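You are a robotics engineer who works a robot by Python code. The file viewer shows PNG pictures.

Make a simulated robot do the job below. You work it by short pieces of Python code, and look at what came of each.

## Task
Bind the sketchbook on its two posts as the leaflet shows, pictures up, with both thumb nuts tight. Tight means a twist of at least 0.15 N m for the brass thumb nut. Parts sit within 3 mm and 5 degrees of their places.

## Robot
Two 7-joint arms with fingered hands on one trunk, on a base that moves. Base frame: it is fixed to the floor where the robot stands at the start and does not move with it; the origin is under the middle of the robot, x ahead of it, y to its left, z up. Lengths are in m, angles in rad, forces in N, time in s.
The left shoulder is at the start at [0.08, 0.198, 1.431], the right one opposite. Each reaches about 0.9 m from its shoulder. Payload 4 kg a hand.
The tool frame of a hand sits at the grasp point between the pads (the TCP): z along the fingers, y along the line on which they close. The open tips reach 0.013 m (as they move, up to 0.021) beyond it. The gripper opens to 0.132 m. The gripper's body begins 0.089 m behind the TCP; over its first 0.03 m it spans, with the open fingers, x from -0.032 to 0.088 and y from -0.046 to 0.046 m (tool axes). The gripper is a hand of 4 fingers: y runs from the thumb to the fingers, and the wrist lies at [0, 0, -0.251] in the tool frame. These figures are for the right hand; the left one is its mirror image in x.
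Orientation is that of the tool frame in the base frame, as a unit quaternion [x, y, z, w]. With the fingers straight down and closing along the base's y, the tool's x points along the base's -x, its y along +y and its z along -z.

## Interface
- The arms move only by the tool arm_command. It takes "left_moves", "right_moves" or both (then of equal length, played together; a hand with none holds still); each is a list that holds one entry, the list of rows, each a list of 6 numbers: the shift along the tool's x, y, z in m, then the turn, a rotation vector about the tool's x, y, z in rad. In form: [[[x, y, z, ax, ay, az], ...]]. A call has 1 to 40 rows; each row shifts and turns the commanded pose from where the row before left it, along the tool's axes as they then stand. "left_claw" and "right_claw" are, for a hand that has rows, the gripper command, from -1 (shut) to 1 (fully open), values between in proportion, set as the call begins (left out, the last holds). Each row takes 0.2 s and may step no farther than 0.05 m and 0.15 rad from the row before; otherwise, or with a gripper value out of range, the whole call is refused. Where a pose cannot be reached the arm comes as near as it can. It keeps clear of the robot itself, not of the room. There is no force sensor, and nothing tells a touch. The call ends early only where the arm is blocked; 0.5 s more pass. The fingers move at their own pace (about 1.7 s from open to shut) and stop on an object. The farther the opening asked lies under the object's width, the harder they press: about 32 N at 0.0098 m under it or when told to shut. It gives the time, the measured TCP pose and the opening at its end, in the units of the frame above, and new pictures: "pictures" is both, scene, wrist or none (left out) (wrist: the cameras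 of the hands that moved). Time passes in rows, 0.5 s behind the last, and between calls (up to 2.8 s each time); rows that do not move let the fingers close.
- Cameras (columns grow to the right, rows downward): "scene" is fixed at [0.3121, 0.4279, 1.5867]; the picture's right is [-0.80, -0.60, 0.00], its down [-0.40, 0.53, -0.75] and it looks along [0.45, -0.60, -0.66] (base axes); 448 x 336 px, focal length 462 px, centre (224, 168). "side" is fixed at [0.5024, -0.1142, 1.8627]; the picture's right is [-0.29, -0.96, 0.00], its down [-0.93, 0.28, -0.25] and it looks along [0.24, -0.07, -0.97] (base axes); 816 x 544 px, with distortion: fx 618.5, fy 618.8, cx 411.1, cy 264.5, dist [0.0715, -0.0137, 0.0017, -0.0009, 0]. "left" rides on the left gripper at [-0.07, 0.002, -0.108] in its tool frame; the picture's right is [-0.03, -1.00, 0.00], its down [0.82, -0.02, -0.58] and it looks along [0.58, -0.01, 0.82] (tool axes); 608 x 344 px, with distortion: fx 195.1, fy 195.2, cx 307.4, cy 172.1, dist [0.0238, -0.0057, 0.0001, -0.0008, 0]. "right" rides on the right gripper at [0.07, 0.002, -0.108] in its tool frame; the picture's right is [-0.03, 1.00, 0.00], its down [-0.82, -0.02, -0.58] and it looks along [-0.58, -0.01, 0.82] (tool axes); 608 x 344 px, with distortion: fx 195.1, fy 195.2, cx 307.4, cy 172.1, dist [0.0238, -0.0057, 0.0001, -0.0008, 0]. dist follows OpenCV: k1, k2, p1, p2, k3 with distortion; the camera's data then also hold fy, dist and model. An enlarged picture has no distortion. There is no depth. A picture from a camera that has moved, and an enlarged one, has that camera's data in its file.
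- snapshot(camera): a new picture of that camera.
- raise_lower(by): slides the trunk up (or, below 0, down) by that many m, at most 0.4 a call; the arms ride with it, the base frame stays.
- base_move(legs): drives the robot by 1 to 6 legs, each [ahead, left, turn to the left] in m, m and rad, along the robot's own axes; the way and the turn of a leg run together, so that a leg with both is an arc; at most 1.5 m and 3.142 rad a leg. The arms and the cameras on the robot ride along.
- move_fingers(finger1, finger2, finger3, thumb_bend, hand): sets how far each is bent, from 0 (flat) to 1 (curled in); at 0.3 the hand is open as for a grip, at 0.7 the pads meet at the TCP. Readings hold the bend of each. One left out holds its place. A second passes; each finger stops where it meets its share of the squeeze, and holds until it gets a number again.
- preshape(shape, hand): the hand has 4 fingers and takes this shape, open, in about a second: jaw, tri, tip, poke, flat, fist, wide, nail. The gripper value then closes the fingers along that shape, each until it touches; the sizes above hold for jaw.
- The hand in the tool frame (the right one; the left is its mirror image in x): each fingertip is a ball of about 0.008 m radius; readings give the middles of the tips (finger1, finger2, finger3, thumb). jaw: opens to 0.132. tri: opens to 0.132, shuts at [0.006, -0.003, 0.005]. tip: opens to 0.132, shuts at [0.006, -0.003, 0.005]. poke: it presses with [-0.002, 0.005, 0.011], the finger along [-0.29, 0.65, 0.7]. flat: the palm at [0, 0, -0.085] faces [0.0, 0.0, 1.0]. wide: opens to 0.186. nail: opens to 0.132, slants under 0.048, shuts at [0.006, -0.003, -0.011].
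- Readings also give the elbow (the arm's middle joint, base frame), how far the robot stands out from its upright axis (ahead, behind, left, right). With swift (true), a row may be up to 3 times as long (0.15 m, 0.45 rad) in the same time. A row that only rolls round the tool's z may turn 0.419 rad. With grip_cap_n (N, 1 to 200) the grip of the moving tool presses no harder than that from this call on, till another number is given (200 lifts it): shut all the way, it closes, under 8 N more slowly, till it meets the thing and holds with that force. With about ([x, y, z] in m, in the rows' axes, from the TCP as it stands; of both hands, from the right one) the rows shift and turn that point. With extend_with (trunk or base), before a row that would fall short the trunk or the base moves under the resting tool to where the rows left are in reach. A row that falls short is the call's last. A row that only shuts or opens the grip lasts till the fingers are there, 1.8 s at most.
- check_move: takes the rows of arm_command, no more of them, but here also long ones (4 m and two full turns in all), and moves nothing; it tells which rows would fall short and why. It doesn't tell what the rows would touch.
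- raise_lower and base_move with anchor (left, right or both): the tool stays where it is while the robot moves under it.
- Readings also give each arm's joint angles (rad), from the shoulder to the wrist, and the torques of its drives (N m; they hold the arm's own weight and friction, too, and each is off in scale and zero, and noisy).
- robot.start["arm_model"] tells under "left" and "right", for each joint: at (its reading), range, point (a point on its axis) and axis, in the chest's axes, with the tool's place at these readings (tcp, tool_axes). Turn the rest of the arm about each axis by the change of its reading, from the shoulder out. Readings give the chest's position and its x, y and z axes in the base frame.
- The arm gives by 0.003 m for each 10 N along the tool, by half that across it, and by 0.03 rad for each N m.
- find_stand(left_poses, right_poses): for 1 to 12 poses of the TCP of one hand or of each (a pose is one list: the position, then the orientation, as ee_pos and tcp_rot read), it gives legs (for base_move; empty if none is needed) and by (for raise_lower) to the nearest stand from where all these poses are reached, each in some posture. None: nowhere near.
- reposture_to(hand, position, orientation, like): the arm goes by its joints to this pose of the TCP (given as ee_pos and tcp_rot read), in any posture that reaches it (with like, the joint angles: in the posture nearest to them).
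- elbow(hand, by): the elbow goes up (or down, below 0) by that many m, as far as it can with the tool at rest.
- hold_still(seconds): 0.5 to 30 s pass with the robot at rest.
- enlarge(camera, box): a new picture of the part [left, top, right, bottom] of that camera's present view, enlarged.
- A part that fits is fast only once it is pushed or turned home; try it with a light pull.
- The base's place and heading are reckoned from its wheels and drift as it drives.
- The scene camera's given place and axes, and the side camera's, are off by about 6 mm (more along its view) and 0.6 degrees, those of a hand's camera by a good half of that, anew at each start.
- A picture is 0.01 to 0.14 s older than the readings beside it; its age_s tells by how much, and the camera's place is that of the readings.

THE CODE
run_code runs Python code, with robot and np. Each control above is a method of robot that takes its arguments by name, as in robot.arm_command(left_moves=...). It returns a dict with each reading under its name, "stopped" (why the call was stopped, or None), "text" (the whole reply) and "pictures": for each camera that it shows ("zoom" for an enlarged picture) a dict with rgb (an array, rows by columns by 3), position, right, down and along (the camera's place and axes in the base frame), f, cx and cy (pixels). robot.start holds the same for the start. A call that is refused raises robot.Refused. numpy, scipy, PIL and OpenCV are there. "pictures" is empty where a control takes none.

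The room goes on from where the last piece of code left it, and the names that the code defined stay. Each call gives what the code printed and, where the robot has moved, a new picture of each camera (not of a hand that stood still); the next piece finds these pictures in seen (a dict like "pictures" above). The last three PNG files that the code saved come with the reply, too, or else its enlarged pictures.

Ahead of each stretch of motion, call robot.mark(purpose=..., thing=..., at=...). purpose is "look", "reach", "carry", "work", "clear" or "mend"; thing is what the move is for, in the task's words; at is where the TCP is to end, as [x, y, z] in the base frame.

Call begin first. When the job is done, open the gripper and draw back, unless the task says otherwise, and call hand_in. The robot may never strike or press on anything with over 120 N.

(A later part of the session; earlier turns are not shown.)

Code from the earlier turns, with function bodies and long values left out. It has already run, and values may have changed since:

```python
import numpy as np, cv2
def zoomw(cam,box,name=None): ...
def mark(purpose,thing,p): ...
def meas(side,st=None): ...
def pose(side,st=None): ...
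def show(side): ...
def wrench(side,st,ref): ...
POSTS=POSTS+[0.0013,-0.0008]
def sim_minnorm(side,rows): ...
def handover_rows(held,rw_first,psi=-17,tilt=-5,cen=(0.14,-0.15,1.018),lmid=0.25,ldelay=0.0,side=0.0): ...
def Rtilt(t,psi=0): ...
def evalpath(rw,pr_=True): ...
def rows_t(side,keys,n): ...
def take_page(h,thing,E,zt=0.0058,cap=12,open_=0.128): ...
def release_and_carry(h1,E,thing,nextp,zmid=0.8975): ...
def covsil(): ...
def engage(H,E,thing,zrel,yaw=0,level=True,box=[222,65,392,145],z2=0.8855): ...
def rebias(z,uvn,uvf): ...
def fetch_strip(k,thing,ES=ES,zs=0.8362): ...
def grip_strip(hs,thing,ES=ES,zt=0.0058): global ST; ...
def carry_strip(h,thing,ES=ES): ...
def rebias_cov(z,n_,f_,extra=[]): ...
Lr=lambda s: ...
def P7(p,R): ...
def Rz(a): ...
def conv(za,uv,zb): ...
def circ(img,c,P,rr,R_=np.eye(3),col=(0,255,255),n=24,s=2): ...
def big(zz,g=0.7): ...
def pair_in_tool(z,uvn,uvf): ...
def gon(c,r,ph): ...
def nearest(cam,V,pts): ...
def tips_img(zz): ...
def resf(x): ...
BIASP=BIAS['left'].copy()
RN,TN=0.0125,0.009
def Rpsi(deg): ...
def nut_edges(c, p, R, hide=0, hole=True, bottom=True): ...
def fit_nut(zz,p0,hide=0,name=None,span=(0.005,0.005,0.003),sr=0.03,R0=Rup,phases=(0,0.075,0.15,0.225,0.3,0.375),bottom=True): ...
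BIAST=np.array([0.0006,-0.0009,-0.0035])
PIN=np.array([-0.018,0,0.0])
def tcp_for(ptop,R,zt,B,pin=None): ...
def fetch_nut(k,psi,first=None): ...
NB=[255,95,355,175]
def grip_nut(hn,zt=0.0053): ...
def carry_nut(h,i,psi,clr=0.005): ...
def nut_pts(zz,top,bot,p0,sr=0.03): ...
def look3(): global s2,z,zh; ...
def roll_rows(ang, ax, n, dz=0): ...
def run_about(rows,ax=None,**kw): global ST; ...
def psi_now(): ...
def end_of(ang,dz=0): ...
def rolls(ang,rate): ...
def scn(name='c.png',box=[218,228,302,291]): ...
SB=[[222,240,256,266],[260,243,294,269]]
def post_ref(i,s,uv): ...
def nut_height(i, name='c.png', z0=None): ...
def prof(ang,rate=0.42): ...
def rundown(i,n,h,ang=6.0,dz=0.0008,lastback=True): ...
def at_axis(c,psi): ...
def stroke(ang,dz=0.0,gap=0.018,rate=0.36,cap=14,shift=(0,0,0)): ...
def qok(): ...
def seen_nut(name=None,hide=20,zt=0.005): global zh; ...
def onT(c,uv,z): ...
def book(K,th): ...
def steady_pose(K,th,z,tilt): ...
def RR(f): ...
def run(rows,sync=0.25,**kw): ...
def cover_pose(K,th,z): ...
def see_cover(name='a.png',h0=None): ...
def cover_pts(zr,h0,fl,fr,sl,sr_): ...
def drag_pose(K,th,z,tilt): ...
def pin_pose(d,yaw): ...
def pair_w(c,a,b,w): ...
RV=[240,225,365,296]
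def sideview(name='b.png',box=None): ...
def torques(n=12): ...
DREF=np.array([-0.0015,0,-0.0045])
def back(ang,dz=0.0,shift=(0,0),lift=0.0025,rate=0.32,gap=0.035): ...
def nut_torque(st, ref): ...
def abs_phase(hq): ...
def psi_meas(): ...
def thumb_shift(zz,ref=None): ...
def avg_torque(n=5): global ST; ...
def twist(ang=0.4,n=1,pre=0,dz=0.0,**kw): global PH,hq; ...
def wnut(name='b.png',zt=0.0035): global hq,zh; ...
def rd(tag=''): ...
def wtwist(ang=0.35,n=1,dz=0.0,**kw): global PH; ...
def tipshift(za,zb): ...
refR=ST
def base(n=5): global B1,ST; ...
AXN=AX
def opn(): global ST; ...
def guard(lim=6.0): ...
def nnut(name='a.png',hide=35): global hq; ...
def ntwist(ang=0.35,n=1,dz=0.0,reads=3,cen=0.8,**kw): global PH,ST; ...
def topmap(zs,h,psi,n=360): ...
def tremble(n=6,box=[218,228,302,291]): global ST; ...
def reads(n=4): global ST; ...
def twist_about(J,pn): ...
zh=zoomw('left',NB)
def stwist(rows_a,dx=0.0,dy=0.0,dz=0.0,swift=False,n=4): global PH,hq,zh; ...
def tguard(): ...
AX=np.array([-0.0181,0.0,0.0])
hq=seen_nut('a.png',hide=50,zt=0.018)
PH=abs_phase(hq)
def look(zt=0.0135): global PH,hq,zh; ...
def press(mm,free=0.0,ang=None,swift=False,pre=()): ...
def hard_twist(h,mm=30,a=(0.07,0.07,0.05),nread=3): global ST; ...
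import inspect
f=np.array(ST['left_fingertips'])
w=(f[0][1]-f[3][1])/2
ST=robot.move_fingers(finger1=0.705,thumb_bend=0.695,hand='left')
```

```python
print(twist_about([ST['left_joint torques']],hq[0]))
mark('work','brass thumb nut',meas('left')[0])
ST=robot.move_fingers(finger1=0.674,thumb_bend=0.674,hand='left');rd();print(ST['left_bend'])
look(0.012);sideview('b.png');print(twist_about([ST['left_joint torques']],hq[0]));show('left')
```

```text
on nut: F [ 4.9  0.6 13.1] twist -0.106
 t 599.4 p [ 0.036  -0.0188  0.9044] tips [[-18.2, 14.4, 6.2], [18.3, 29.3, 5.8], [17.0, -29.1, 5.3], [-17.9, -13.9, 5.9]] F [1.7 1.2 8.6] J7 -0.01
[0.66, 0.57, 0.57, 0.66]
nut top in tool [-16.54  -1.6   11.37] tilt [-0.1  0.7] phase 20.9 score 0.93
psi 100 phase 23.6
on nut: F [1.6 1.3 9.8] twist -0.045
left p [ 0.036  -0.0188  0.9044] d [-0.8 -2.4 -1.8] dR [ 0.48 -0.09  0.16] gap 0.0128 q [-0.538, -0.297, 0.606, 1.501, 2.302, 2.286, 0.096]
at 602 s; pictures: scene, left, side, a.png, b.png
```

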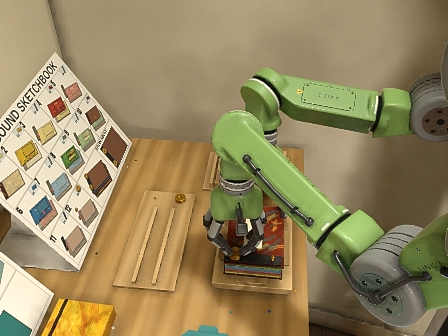

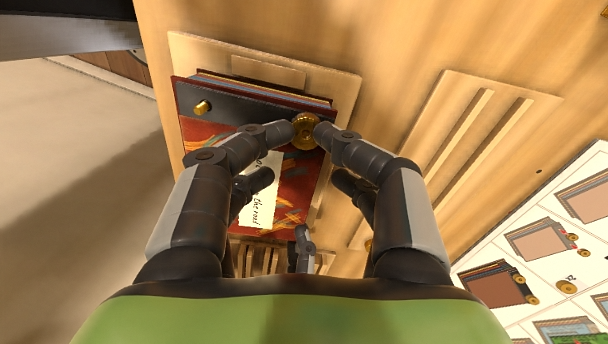

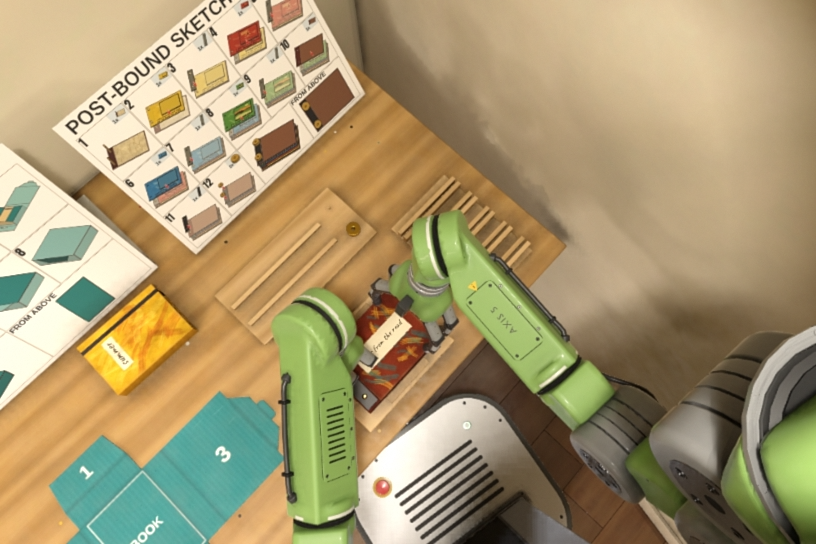

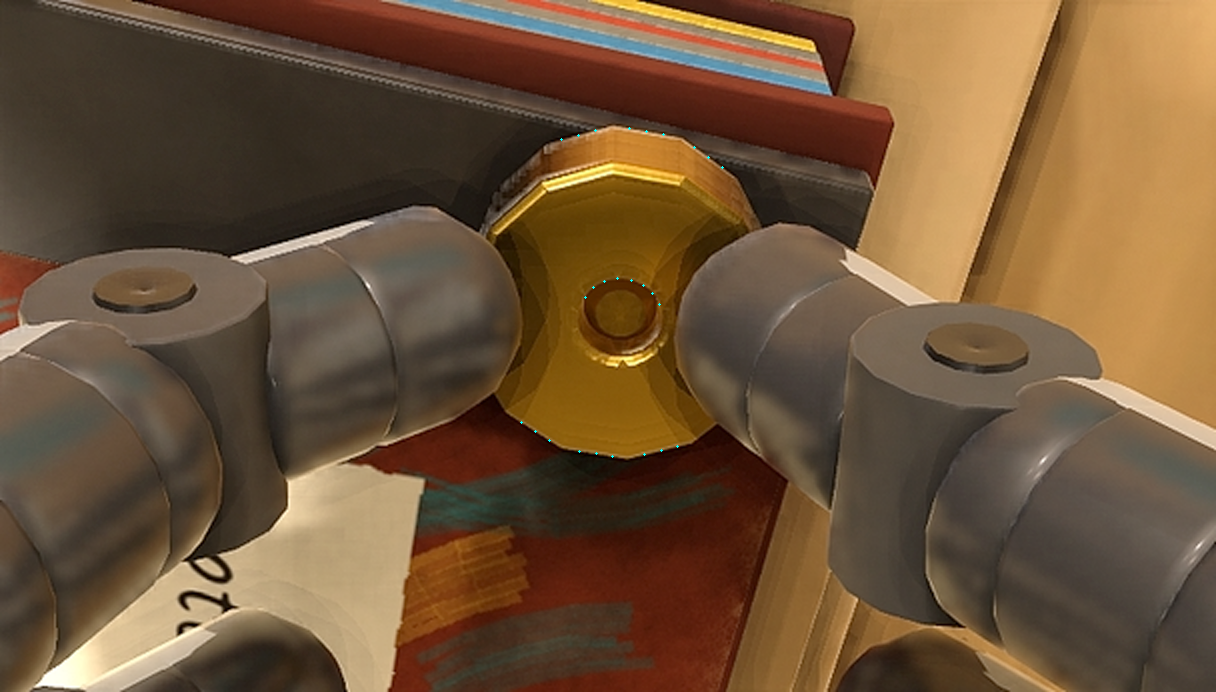

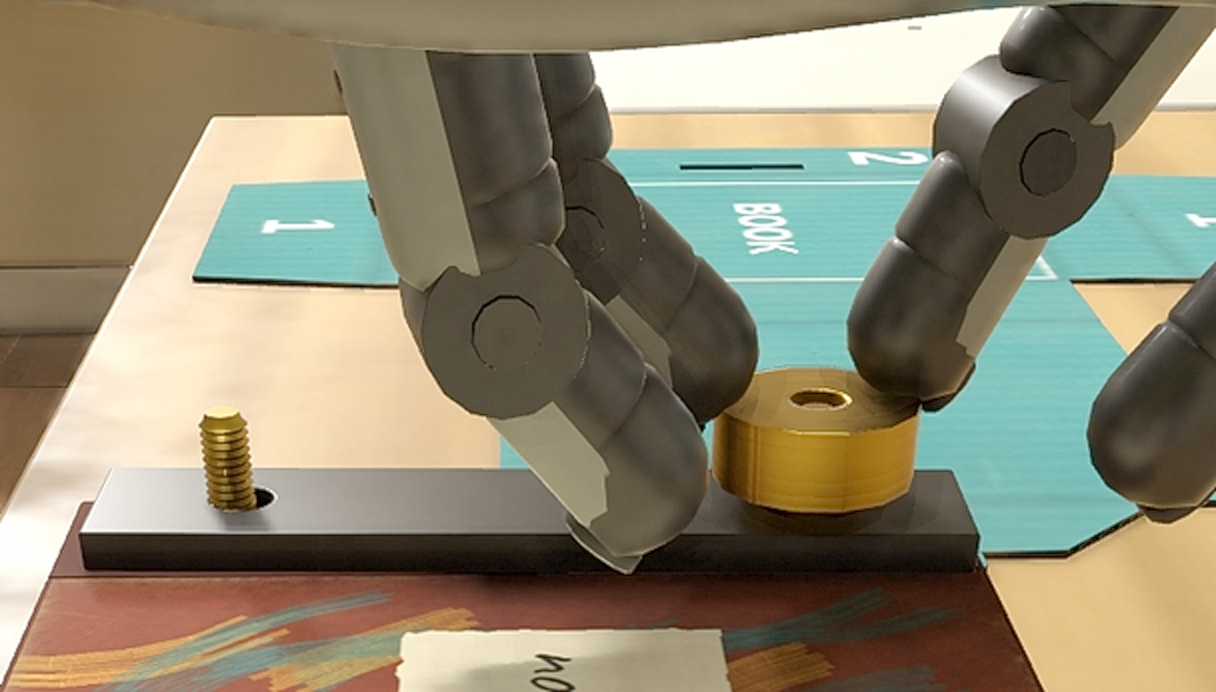

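```python
def tw(mm,angs,shift=(0,0),npress=2,nread=3,hide=40,side=True):
    global ST,zh,hq,PH
    R=pose('left')[1];rows=[]
    for k,a in enumerate(angs):
        d=R.T@np.array([0.0,0.12,-1.0])*mm/1000/npress if k<npress else np.zeros(3)
        d=d+np.array([shift[0],shift[1],0])/1000/len(angs)
        rows.append([float(v) for v in d]+[0,0,float(a)]);R=R@Rz(a)
    mark('work','brass thumb nut',end_of(sum(angs))+(meas('left')[0]-pose('left')[0]))
    run_about(rows,ax=AX,**({'swift':True} if max(np.abs(angs))>0.149 else {}));rd();J=[ST['left_joint torques']];print('   first',twist_about(J,hq[0]))
    for k in range(nread-1):
        if not tguard(): break
        ST=robot.hold_still(seconds=0.5);J.append(ST['left_joint torques'])
    rd();print('   J7',np.array(J)[:,6])
    zh=zoomw('left',NB);hq=fit_nut(zh,hq[0],span=(0.004,0.004,0.003),hide=hide,sr=0.01,name='a.png');ph=abs_phase(hq)
    print('psi %.0f phase %.1f advanced %.1f of %.1f'%(psi_now(),ph,(ph-PH+3)%(360/14)-3,np.degrees(sum(angs))),twist_about(J,hq[0]));PH=ph
    if side: sideview('b.png')
tw(7,[0.03,0.07,0.1,0.1,0.05],shift=(1.0,-1.5))
```

```text
left p [ 0.0309 -0.0176  0.8955] d [-1.2 -1.  -3.7] dR [ 0.05 -0.1   0.28] gap 0.0175 q [-0.546, -0.321, 0.62, 1.484, 2.342, 2.232, -0.206]
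  t 603.8 torques [0.23, 3.82, 6.76, 4.25, 0.11, 0.04, -0.09] tips [-0.0183, 0.0167, 0.006] [-0.0192, -0.0161, 0.0065]
 t 603.8 p [ 0.0309 -0.0176  0.8955] tips [[-18.3, 16.7, 6.0], [18.3, 29.3, 5.8], [17.0, -29.1, 5.3], [-19.2, -16.1, 6.5]] F [ 1.  -1.1  8.3] J7 -0.09
   first on nut: F [0.1 0.2 9.6] twist 0.019
 t 605.2 p [ 0.0308 -0.0175  0.8956] tips [[-18.3, 16.7, 6.0], [18.3, 29.3, 5.8], [17.0, -29.1, 5.3], [-19.8, -16.8, 5.7]] F [-0.6  0.1 10.1] J7 -0.12
   J7 [-0.09 -0.1  -0.12]
nut top in tool [-18.99  -0.02   3.33] tilt [0.  0.5] phase 13.2 score 0.85
psi 80 phase 10.1 advanced 12.2 of 20.1 on nut: F [-0.6  0.   9.5] twist 0.031
at 608 s; pictures: scene, left, side, a.png, b.png
```

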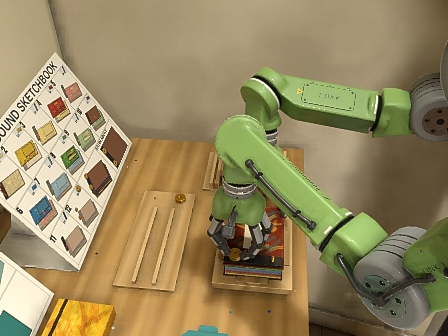

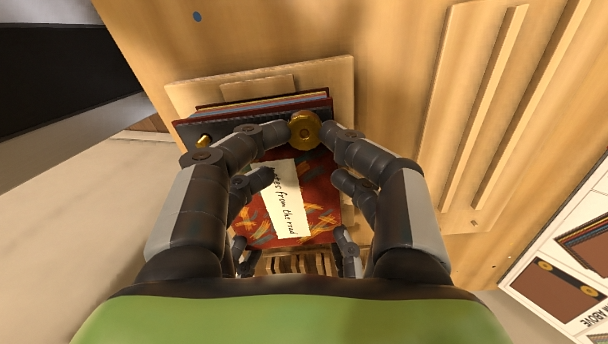

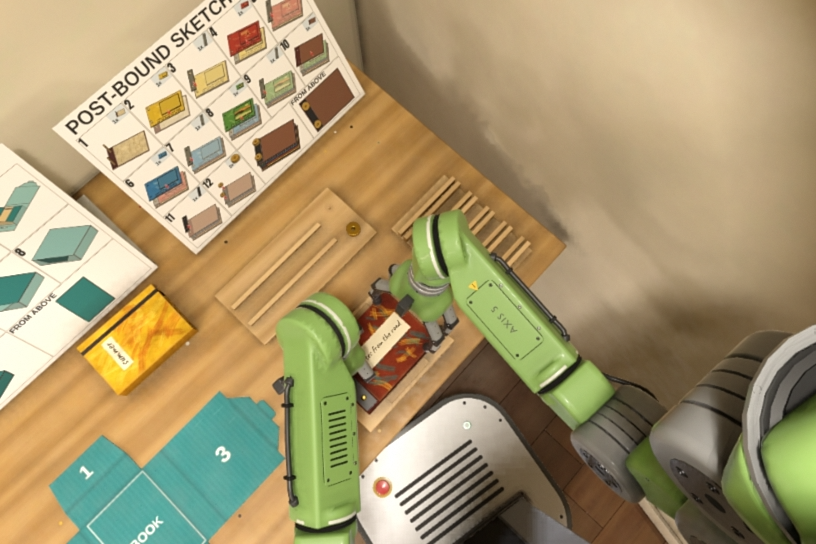

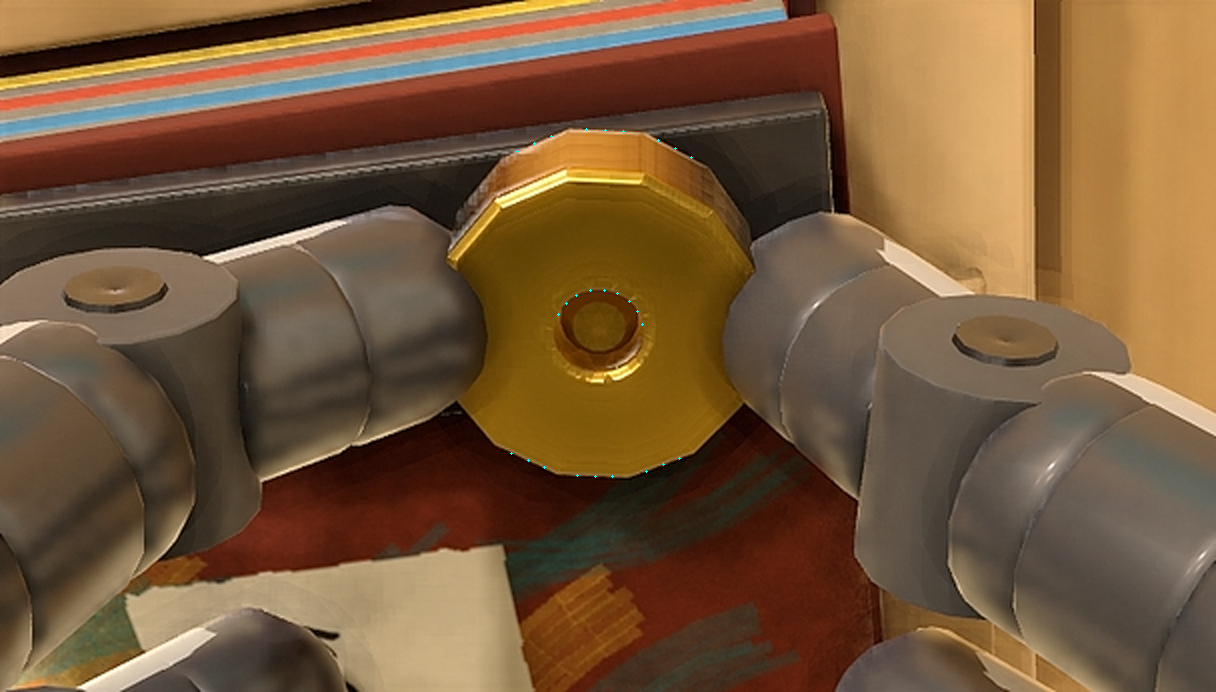

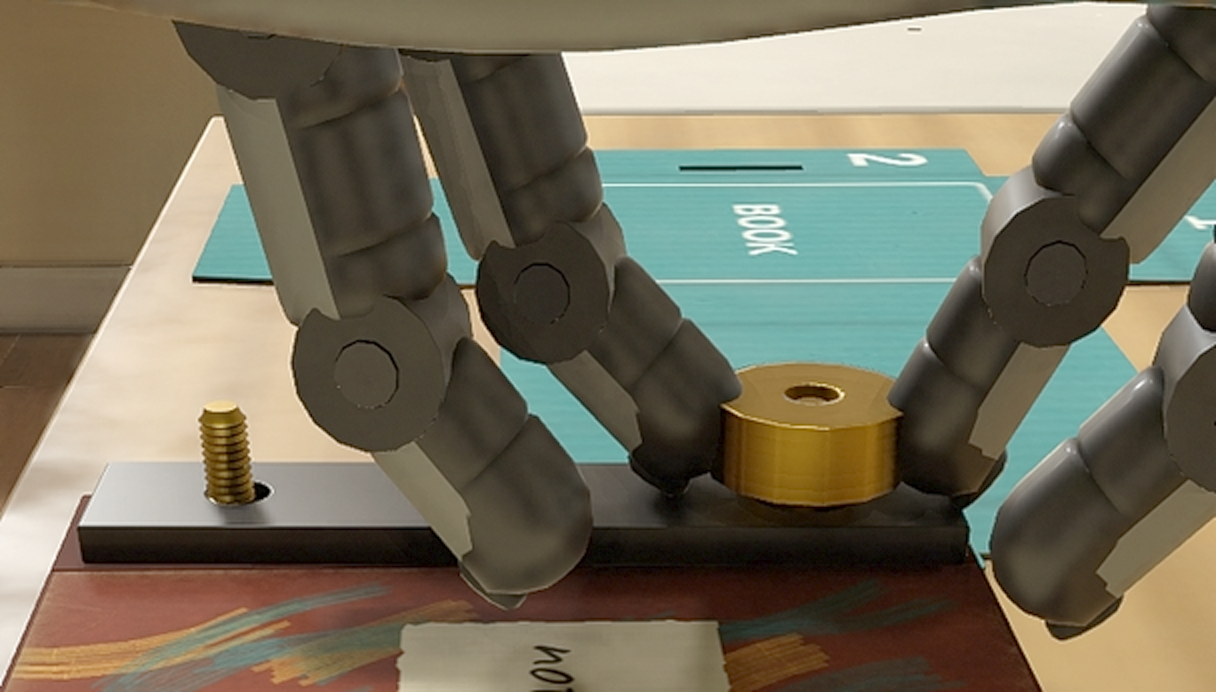

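```python
import linecache
mark('work','brass thumb nut',meas('left')[0]+[0,0,0.014])
ST=robot.move_fingers(finger1=0.625,thumb_bend=0.625,hand='left');rd()
E0=pose('left')[0].copy()
run_about([[0,0,-0.005,0,0,0],[0,0,-0.007,0,0,0],[0,0,-0.004,0,0,0]],ax=AX);rd()
look(0.017)
if hq[0][2]>0.0150:
    ST=robot.move_fingers(finger1=0.688,thumb_bend=0.689,hand='left');base(3);rd();look(hq[0][2]);sideview('b.png')
```

```text
t 609.4 p [ 0.0313 -0.0177  0.8947] tips [[-18.2, 20.1, 5.0], [18.3, 29.3, 5.8], [17.0, -29.1, 5.3], [-18.3, -21.7, 4.7]] F [-0.5 -3.9  2.4] J7 -0.06
left p [ 0.0325 -0.0173  0.9111] d [ 0.5 -0.8 -4.1] dR [-0.21 -0.1   0.37] gap 0.0279 q [-0.543, -0.337, 0.661, 1.496, 2.307, 2.292, -0.246]
  t 610.5 torques [-0.31, 7.62, 10.93, 6.17, -0.2, 0.01, -0.12] tips [-0.0182, 0.021, 0.0059] [-0.0183, -0.0217, 0.0047]
 t 610.5 p [ 0.0325 -0.0173  0.9111] tips [[-18.2, 21.0, 5.9], [18.3, 29.3, 5.8], [17.0, -29.1, 5.3], [-18.3, -21.7, 4.7]] F [-0.8  1.8  2. ] J7 -0.12
nut top in tool [-19.32  -0.04  17.59] tilt [-0.1  0.2] phase 13.8 score 0.92
psi 80 phase 10.6
free [ 0.08   6.98  10.757  6.777 -0.107 -0.037 -0.07 ] [-0.07 -0.09 -0.05]
 t 615.0 p [ 0.0325 -0.0176  0.9108] tips [[-17.5, 11.2, 6.2], [18.3, 29.3, 5.8], [17.0, -29.1, 5.3], [-19.1, -11.9, 4.2]] F [ 0.3 -0.   0.2] J7 -0.05
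nut top in tool [-19.37   0.3   17.47] tilt [0.  0.2] phase 13.6 score 0.82
psi 80 phase 10.4
at 618 s; pictures: scene, left, side, a.png, b.png
```

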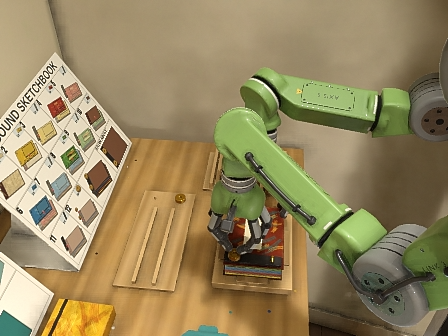

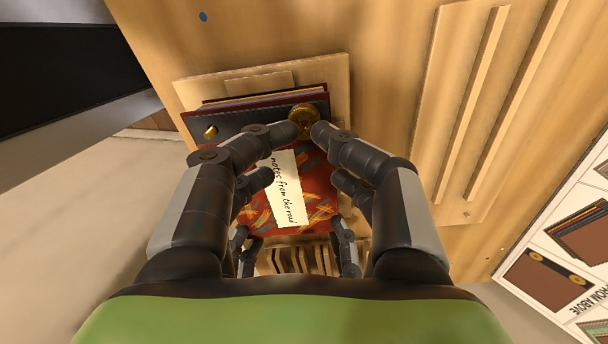

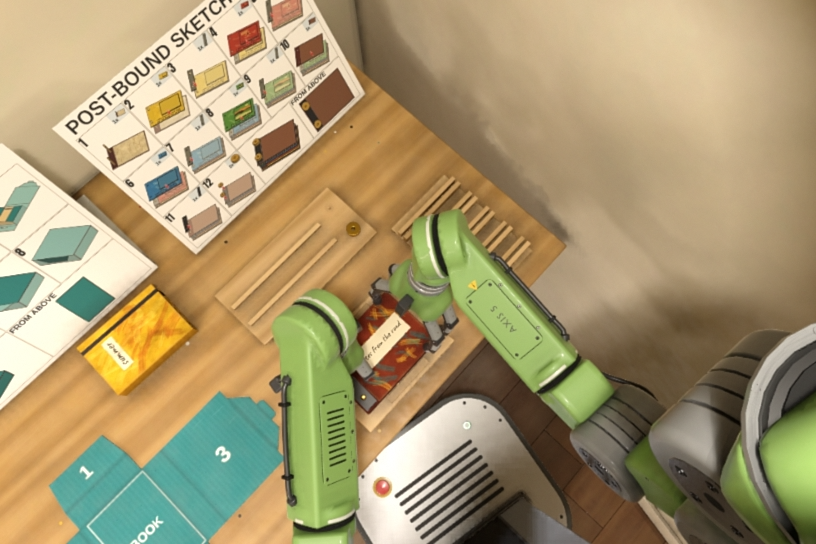

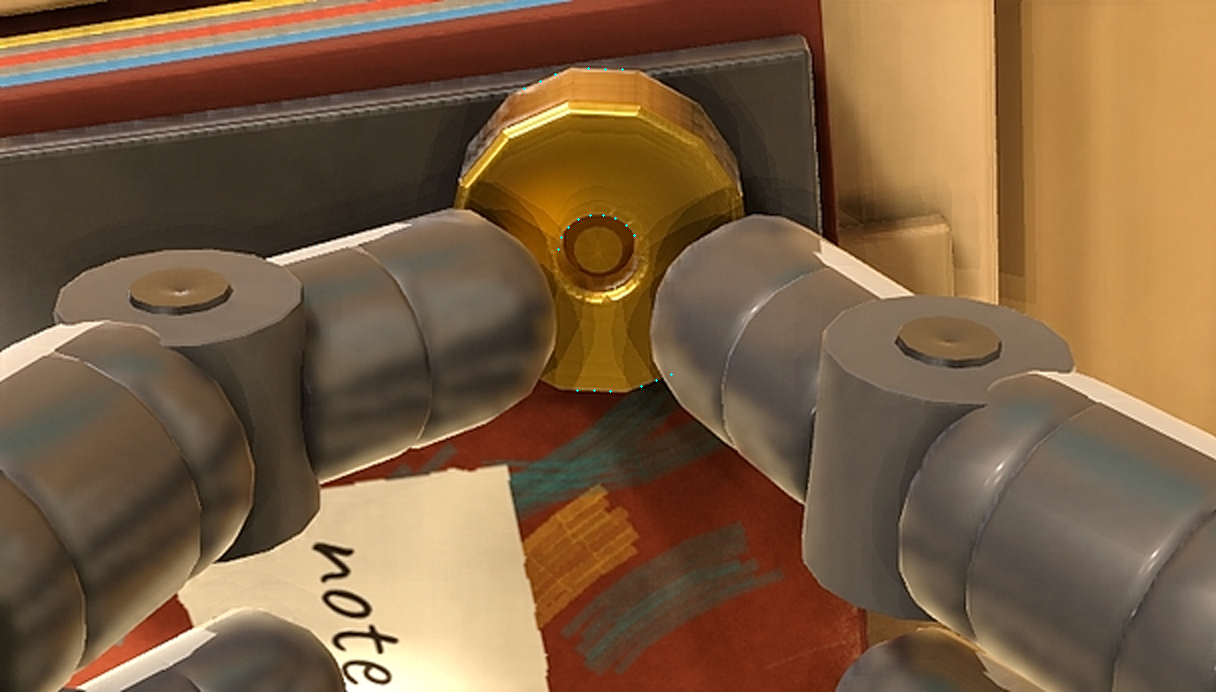

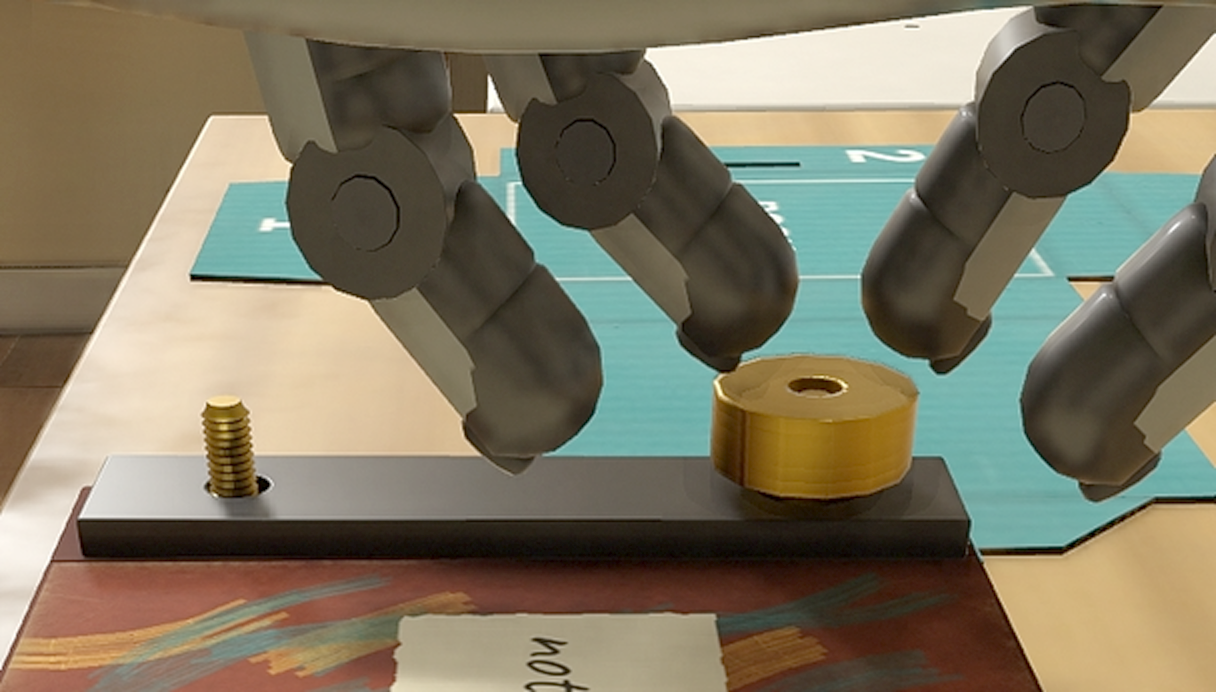

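```python
mark('work','brass thumb nut',meas('left')[0]-[0,0,0.007])
press(11,free=3.0,pre=())
look(0.011);print(twist_about([ST['left_joint torques']],hq[0]));sideview('b.png')
```

```text
left p [ 0.0324 -0.0161  0.9019] d [ 0.4 -0.9  0.7] dR [ 0.24 -0.52  0.53] gap 0.0103 q [-0.546, -0.328, 0.635, 1.492, 2.323, 2.251, -0.218]
  t 619.5 torques [-0.77, 1.94, 4.99, 2.07, 0.55, 0.08, -0.16] tips [-0.0177, 0.014, 0.0052] [-0.018, -0.0105, 0.005]
 t 619.5 p [ 0.0324 -0.0161  0.9019] tips [[-17.7, 14.0, 5.2], [18.3, 29.3, 5.8], [17.0, -29.1, 5.3], [-18.0, -10.5, 5.0]] F [ 1.   2.3 15.8] J7 -0.16
nut top in tool [-17.95  -0.64  10.44] tilt [-0.2  0.5] phase 14.9 score 0.86
psi 80 phase 11.6
on nut: F [ 1.8  0.  16.6] twist 0.090
at 622 s; pictures: scene, left, side, a.png, b.png
```

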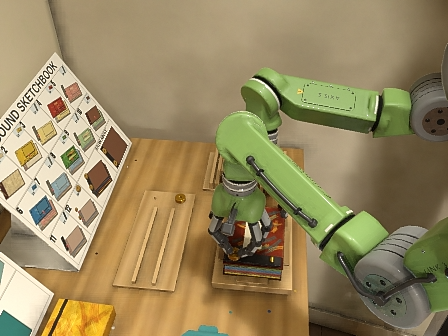

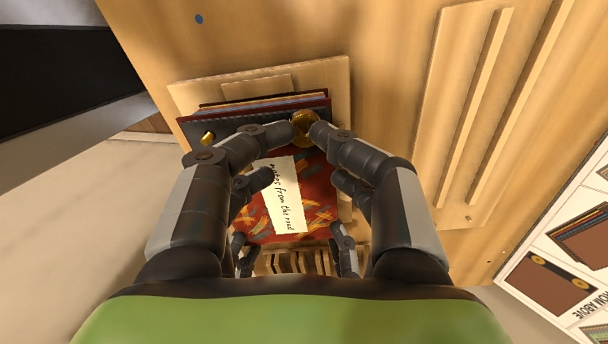

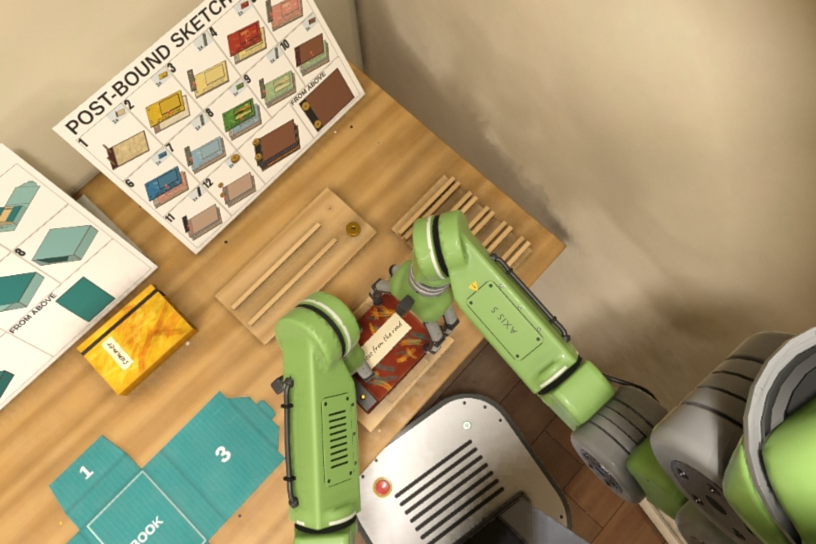

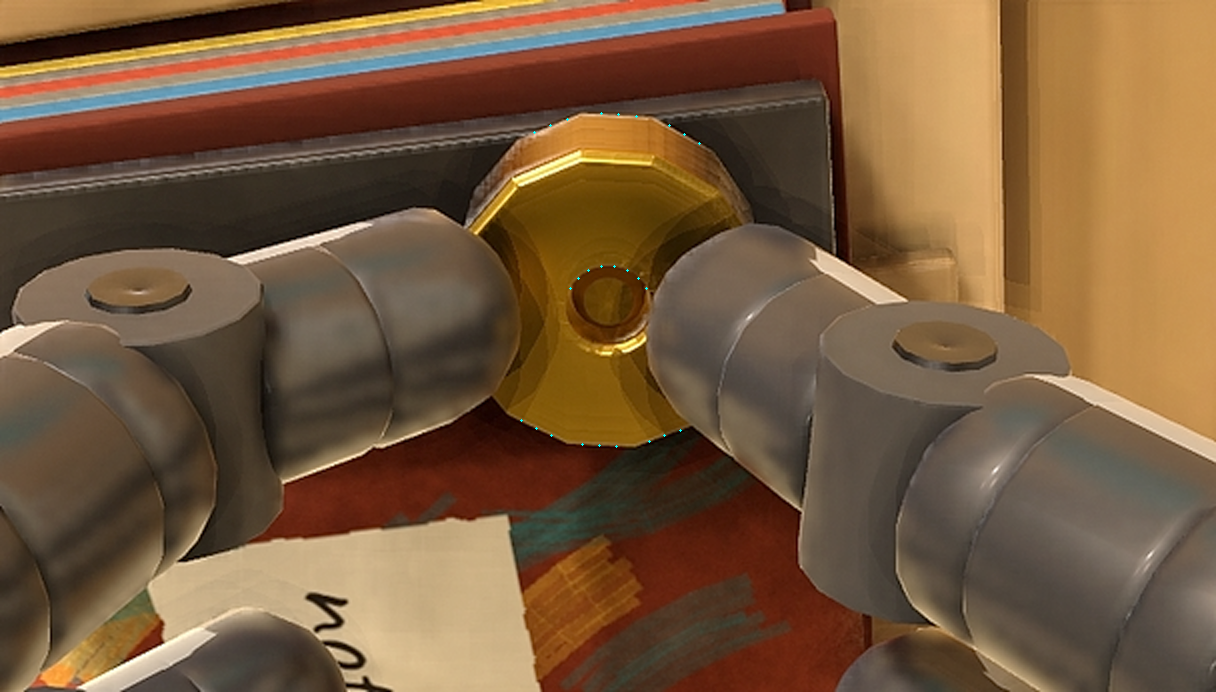

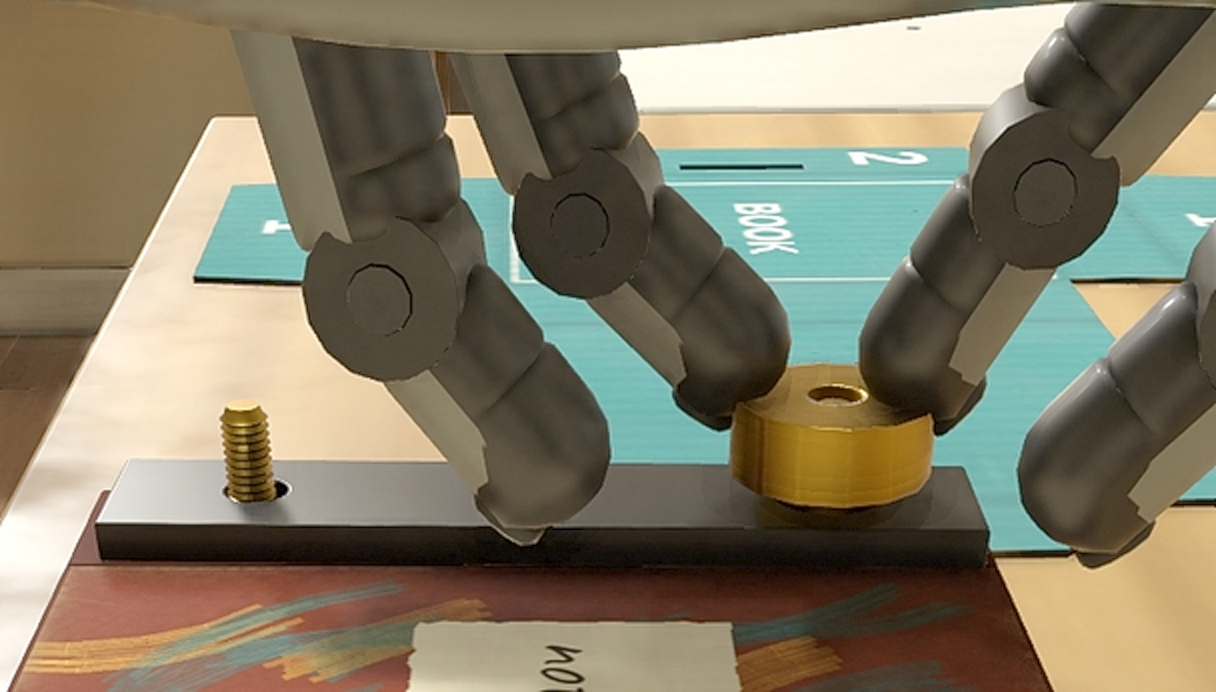

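```python
tw(10,[0.01,0.02,0.05,0.05,0.04],npress=2,nread=3)
```

```text
left p [ 0.0296 -0.0182  0.9   ] d [ 0.5 -5.   8.8] dR [ 0.68 -1.21  0.53] gap 0.0085 q [-0.557, -0.337, 0.644, 1.482, 2.325, 2.231, -0.363]
  t 624.1 torques [2.27, -3.79, -1.86, -2.5, -0.8, -0.69, -0.25] tips [-0.0184, 0.0137, 0.0056] [-0.0191, -0.0095, 0.0043]
 t 624.1 p [ 0.0296 -0.0182  0.9   ] tips [[-18.4, 13.7, 5.6], [18.3, 29.3, 5.8], [17.0, -29.1, 5.3], [-19.1, -9.5, 4.3]] F [-3.2 -4.7 30.4] J7 -0.25
   first on nut: F [-4.6 -1.8 31.9] twist 0.151
 t 625.5 p [ 0.0301 -0.0189  0.9011] tips [[-18.0, 14.7, 6.1], [18.3, 29.3, 5.8], [17.0, -29.1, 5.3], [-19.2, -9.8, 3.6]] F [-3.7 -4.4 32.7] J7 -0.25
   J7 [-0.25 -0.22 -0.25]
nut top in tool [-20.23   0.15   8.32] tilt [-1.2  1.2] phase 4.2 score 0.79
psi 70 phase 10.7 advanced -0.9 of 9.7 on nut: F [-5.3 -1.5 32.5] twist 0.140
at 628 s; pictures: scene, left, side, a.png, b.png
```

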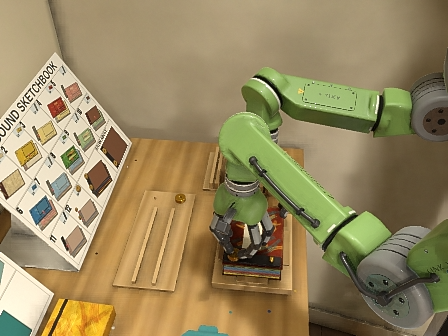

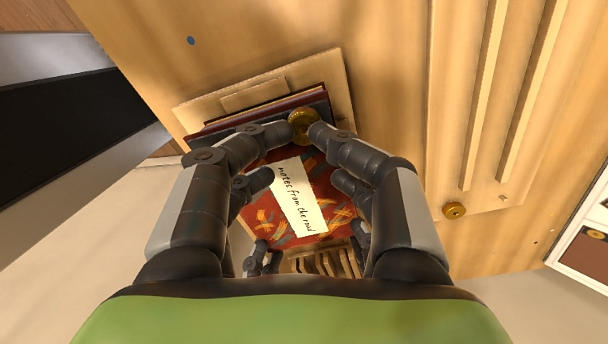

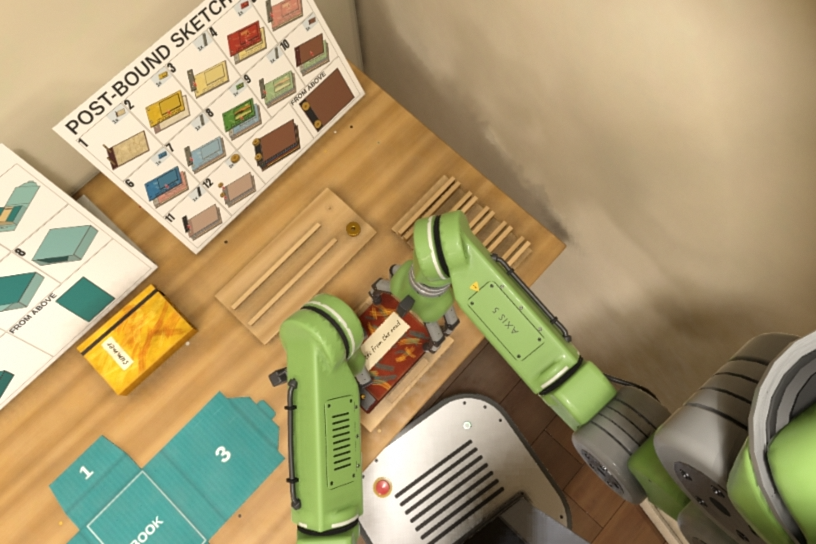

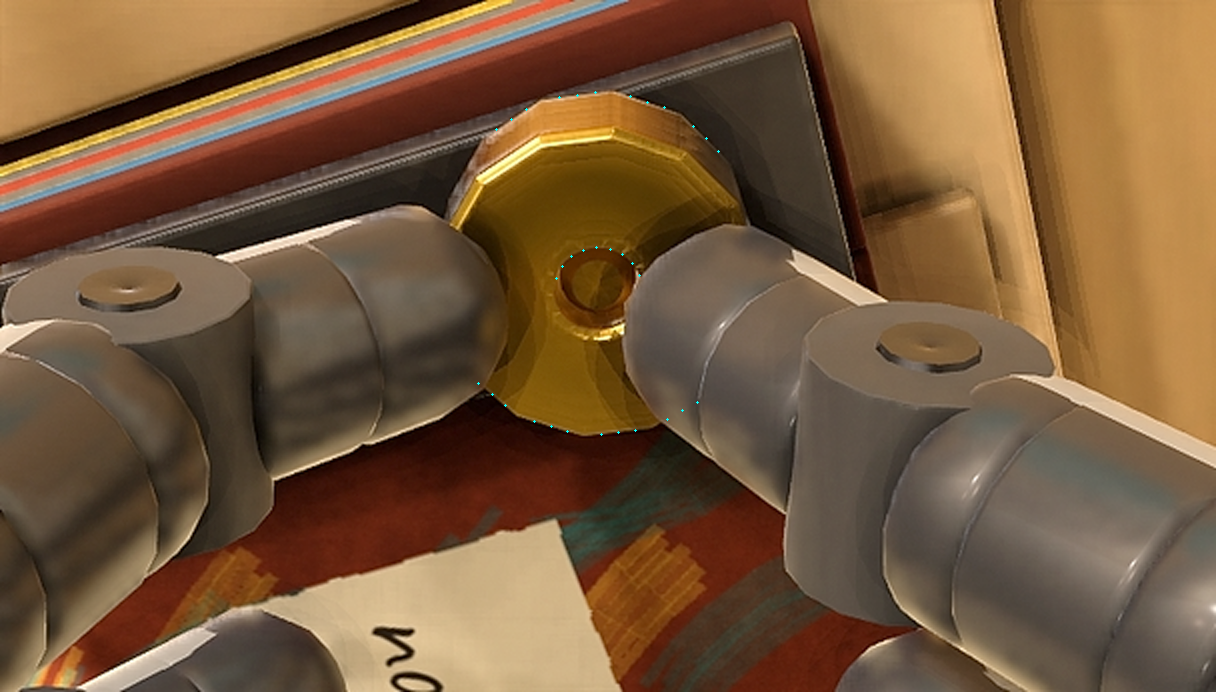

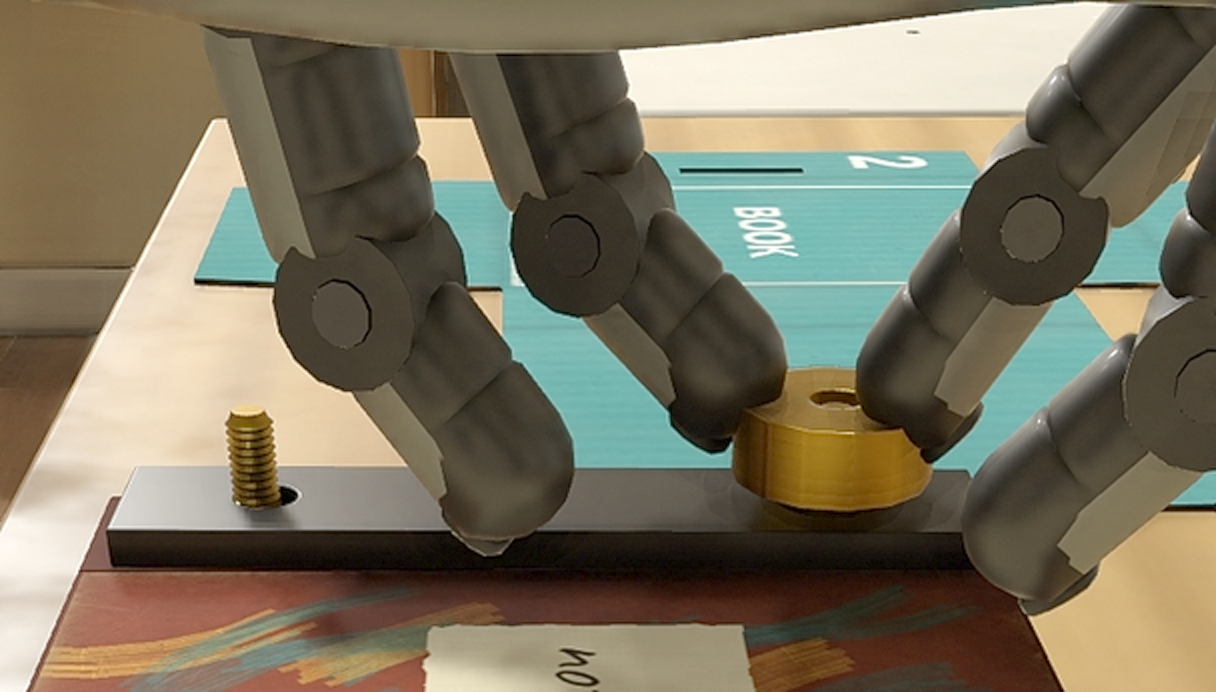

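```python
mark('work','brass thumb nut',meas('left')[0])
ST=robot.move_fingers(finger1=0.708,thumb_bend=0.700,hand='left');rd();print(twist_about([ST['left_joint torques']],hq[0]))
if tguard(): tw(7,[0.02,0.04,0.05,0.04],shift=(-1.0,0.0),npress=2,nread=3)
```

```text
t 629.6 p [ 0.0284 -0.0182  0.9023] tips [[-18.4, 10.2, 5.7], [18.3, 29.3, 5.8], [17.0, -29.1, 5.3], [-18.3, -10.0, 4.9]] F [-4.7 -3.  38.2] J7 -0.37
on nut: F [-6.7 -1.7 36.4] twist 0.264
left p [ 0.0265 -0.0181  0.9015] d [-0.5 -7.8 17.3] dR [ 0.37 -1.32  0.68] gap 0.0052 q [-0.559, -0.351, 0.658, 1.478, 2.335, 2.222, -0.501]
  t 631.1 torques [3.96, -8.61, -9.02, -8.1, -2.11, -1.76, -0.33] tips [-0.0185, 0.0109, 0.0051] [-0.0195, -0.0097, 0.0049]
 t 631.1 p [ 0.0265 -0.0181  0.9015] tips [[-18.5, 10.9, 5.1], [18.3, 29.3, 5.8], [17.0, -29.1, 5.3], [-19.5, -9.7, 4.9]] F [-9.7 -5.6 51.6] J7 -0.33
   first on nut: F [-11.1  -4.1  50.8] twist 0.175
 t 632.5 p [ 0.0262 -0.0203  0.9013] tips [[-17.8, 11.3, 4.6], [18.3, 29.3, 5.8], [17.0, -29.1, 5.3], [-18.3, -8.4, 5.3]] F [-10.   -6.6  50.6] J7 -0.31
   J7 [-0.33 -0.17 -0.31]
nut top in tool [-22.59  -0.15   8.99] tilt [-0.9  1. ] phase 21.7 score 0.62
psi 62 phase 10.9 advanced 0.2 of 8.6 on nut: F [-11.9  -5.3  50.6] twist 0.082
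at 635 s; pictures: scene, left, side, a.png, b.png
```

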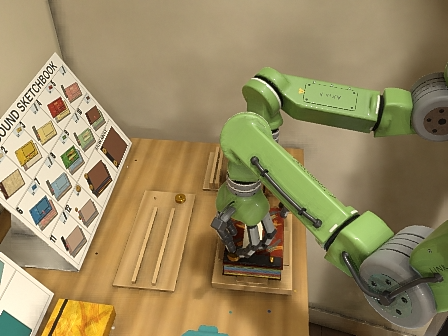

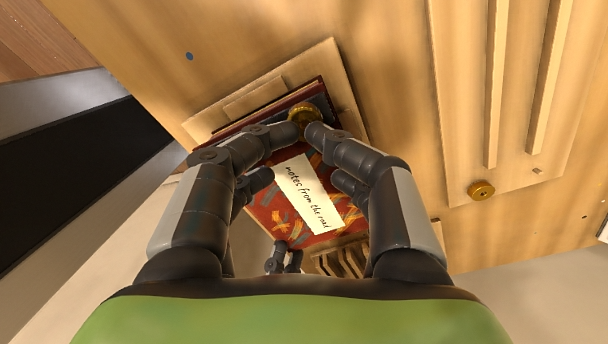

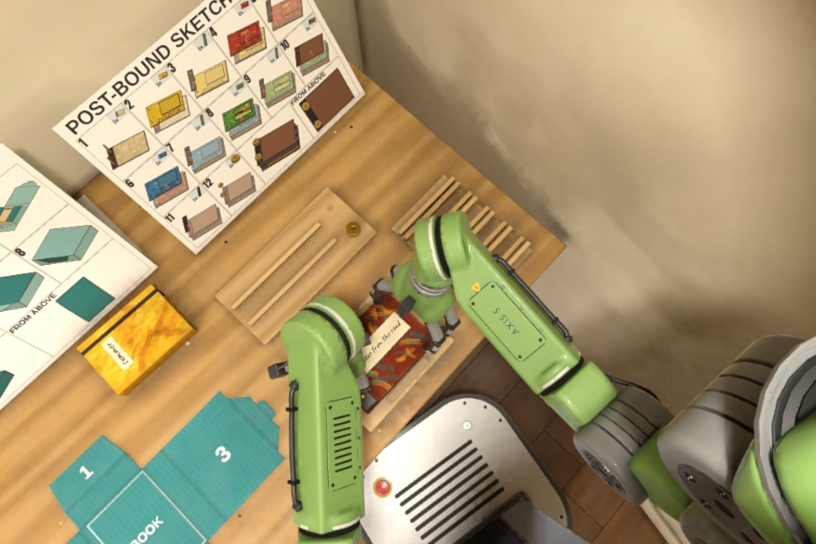

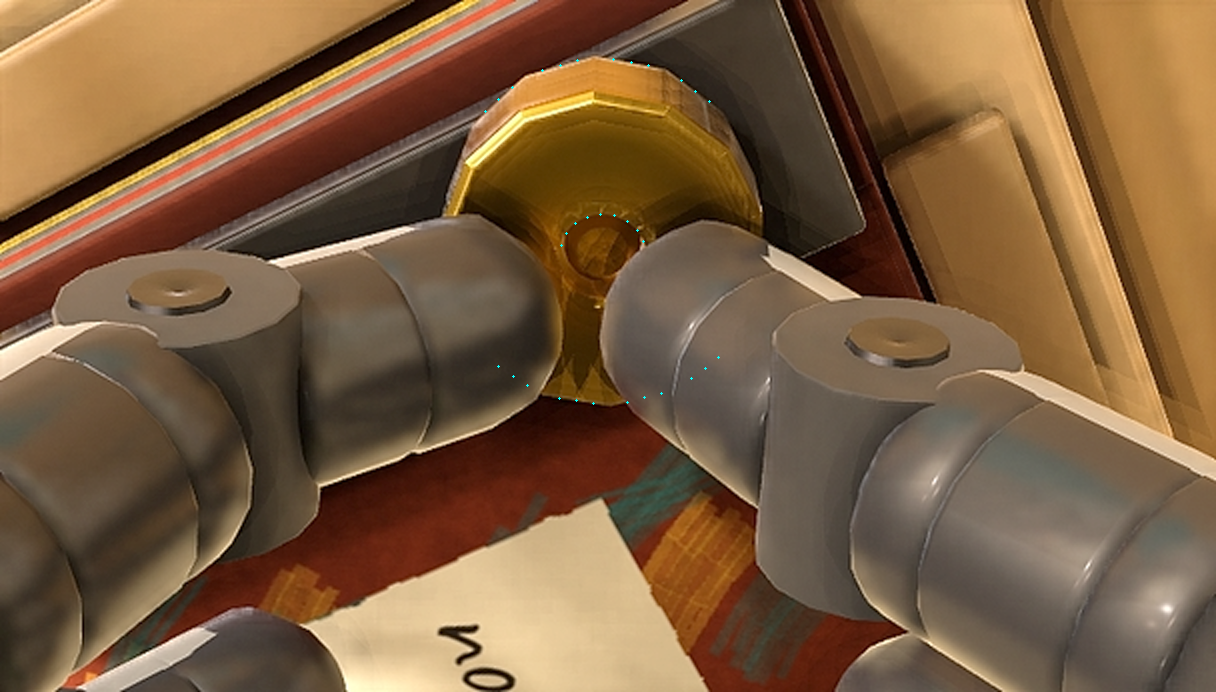

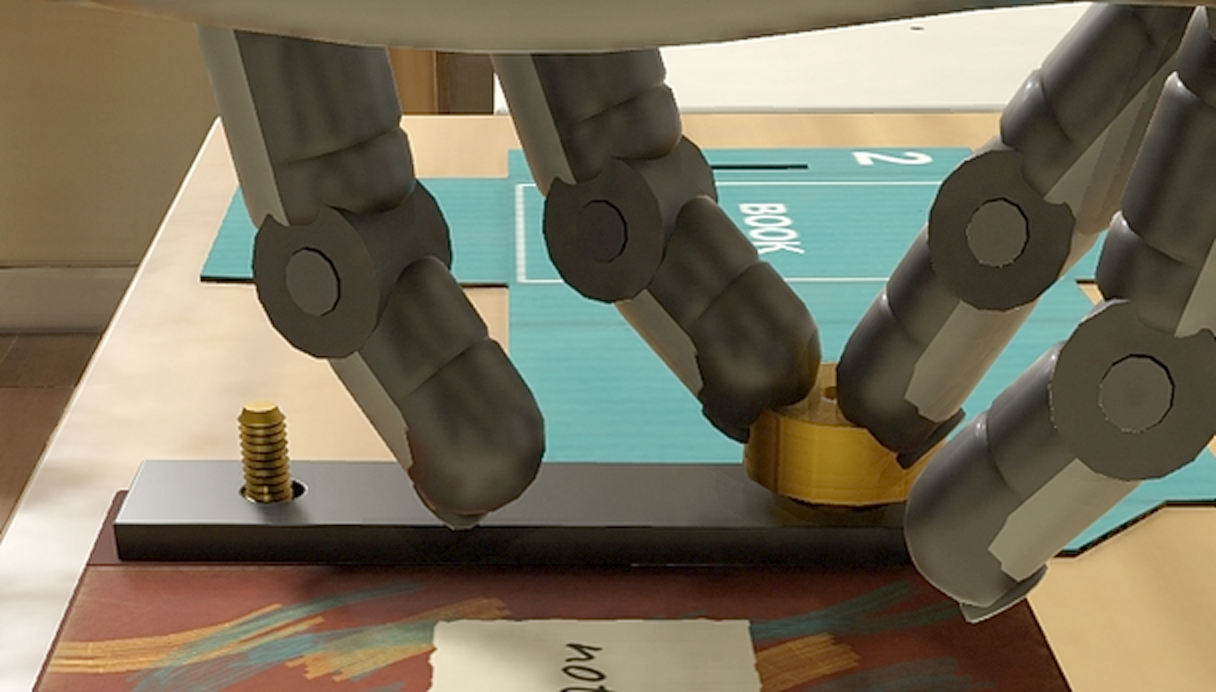

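```python
rd();print(twist_about([ST['left_joint torques']],[-0.020,0,0.011]))
mark('clear','brass thumb nut',end_of(0.6,-0.036)-[0,0,0.005])
run_about([[0,0,-0.003,0,0,0.08],[0,0,-0.011,0,0,0.16],[0,0,-0.012,0,0,0.2],[0,0,-0.010,0,0,0.16]],ax=AX,swift=True);rd()
look(0.019);sideview('b.png');s=scn('c.png');show('right');print(wrench('right',ST,refR).round(1))
```

```text
t 632.5 p [ 0.0262 -0.0203  0.9013] tips [[-17.8, 11.3, 4.6], [18.3, 29.3, 5.8], [17.0, -29.1, 5.3], [-18.3, -8.4, 5.3]] F [-10.   -6.6  50.6] J7 -0.31
on nut: F [-12.1  -4.9  50.6] twist 0.142
left p [ 0.0197 -0.0017  0.9134] d [ 0.2  1.  -6.8] dR [0.24 0.22 0.21] gap 0.0014 q [-0.536, -0.461, 0.792, 1.475, 2.313, 2.279, -1.166]
  t 637.5 torques [-0.61, 6.03, 10.62, 6.64, -0.08, -0.09, -0.04] tips [-0.0176, 0.0071, 0.0047] [-0.0183, -0.0084, 0.0053]
 t 637.5 p [ 0.0197 -0.0017  0.9134] tips [[-17.6, 7.1, 4.7], [18.3, 29.3, 5.8], [17.0, -29.1, 5.3], [-18.3, -8.4, 5.3]] F [ 1.9 -0.4 -0.6] J7 -0.04
nut top in tool [-15.83  -4.12  21.47] tilt [0.2 0.3] phase 13.2 score 0.58
psi 27 phase 11.4
right p [-0.0007 -0.1405  0.8804] d [ 1.6 -0.3  4.4] dR [ 0.31 -0.05 -0.19] gap 0.0889 q [-0.112, -0.565, 0.848, 1.368, 2.693, 2.063, -0.78]
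[-0.3 -0.3  9.5]
at 641 s; pictures: scene, left, side, a.png, b.png, c.png
```

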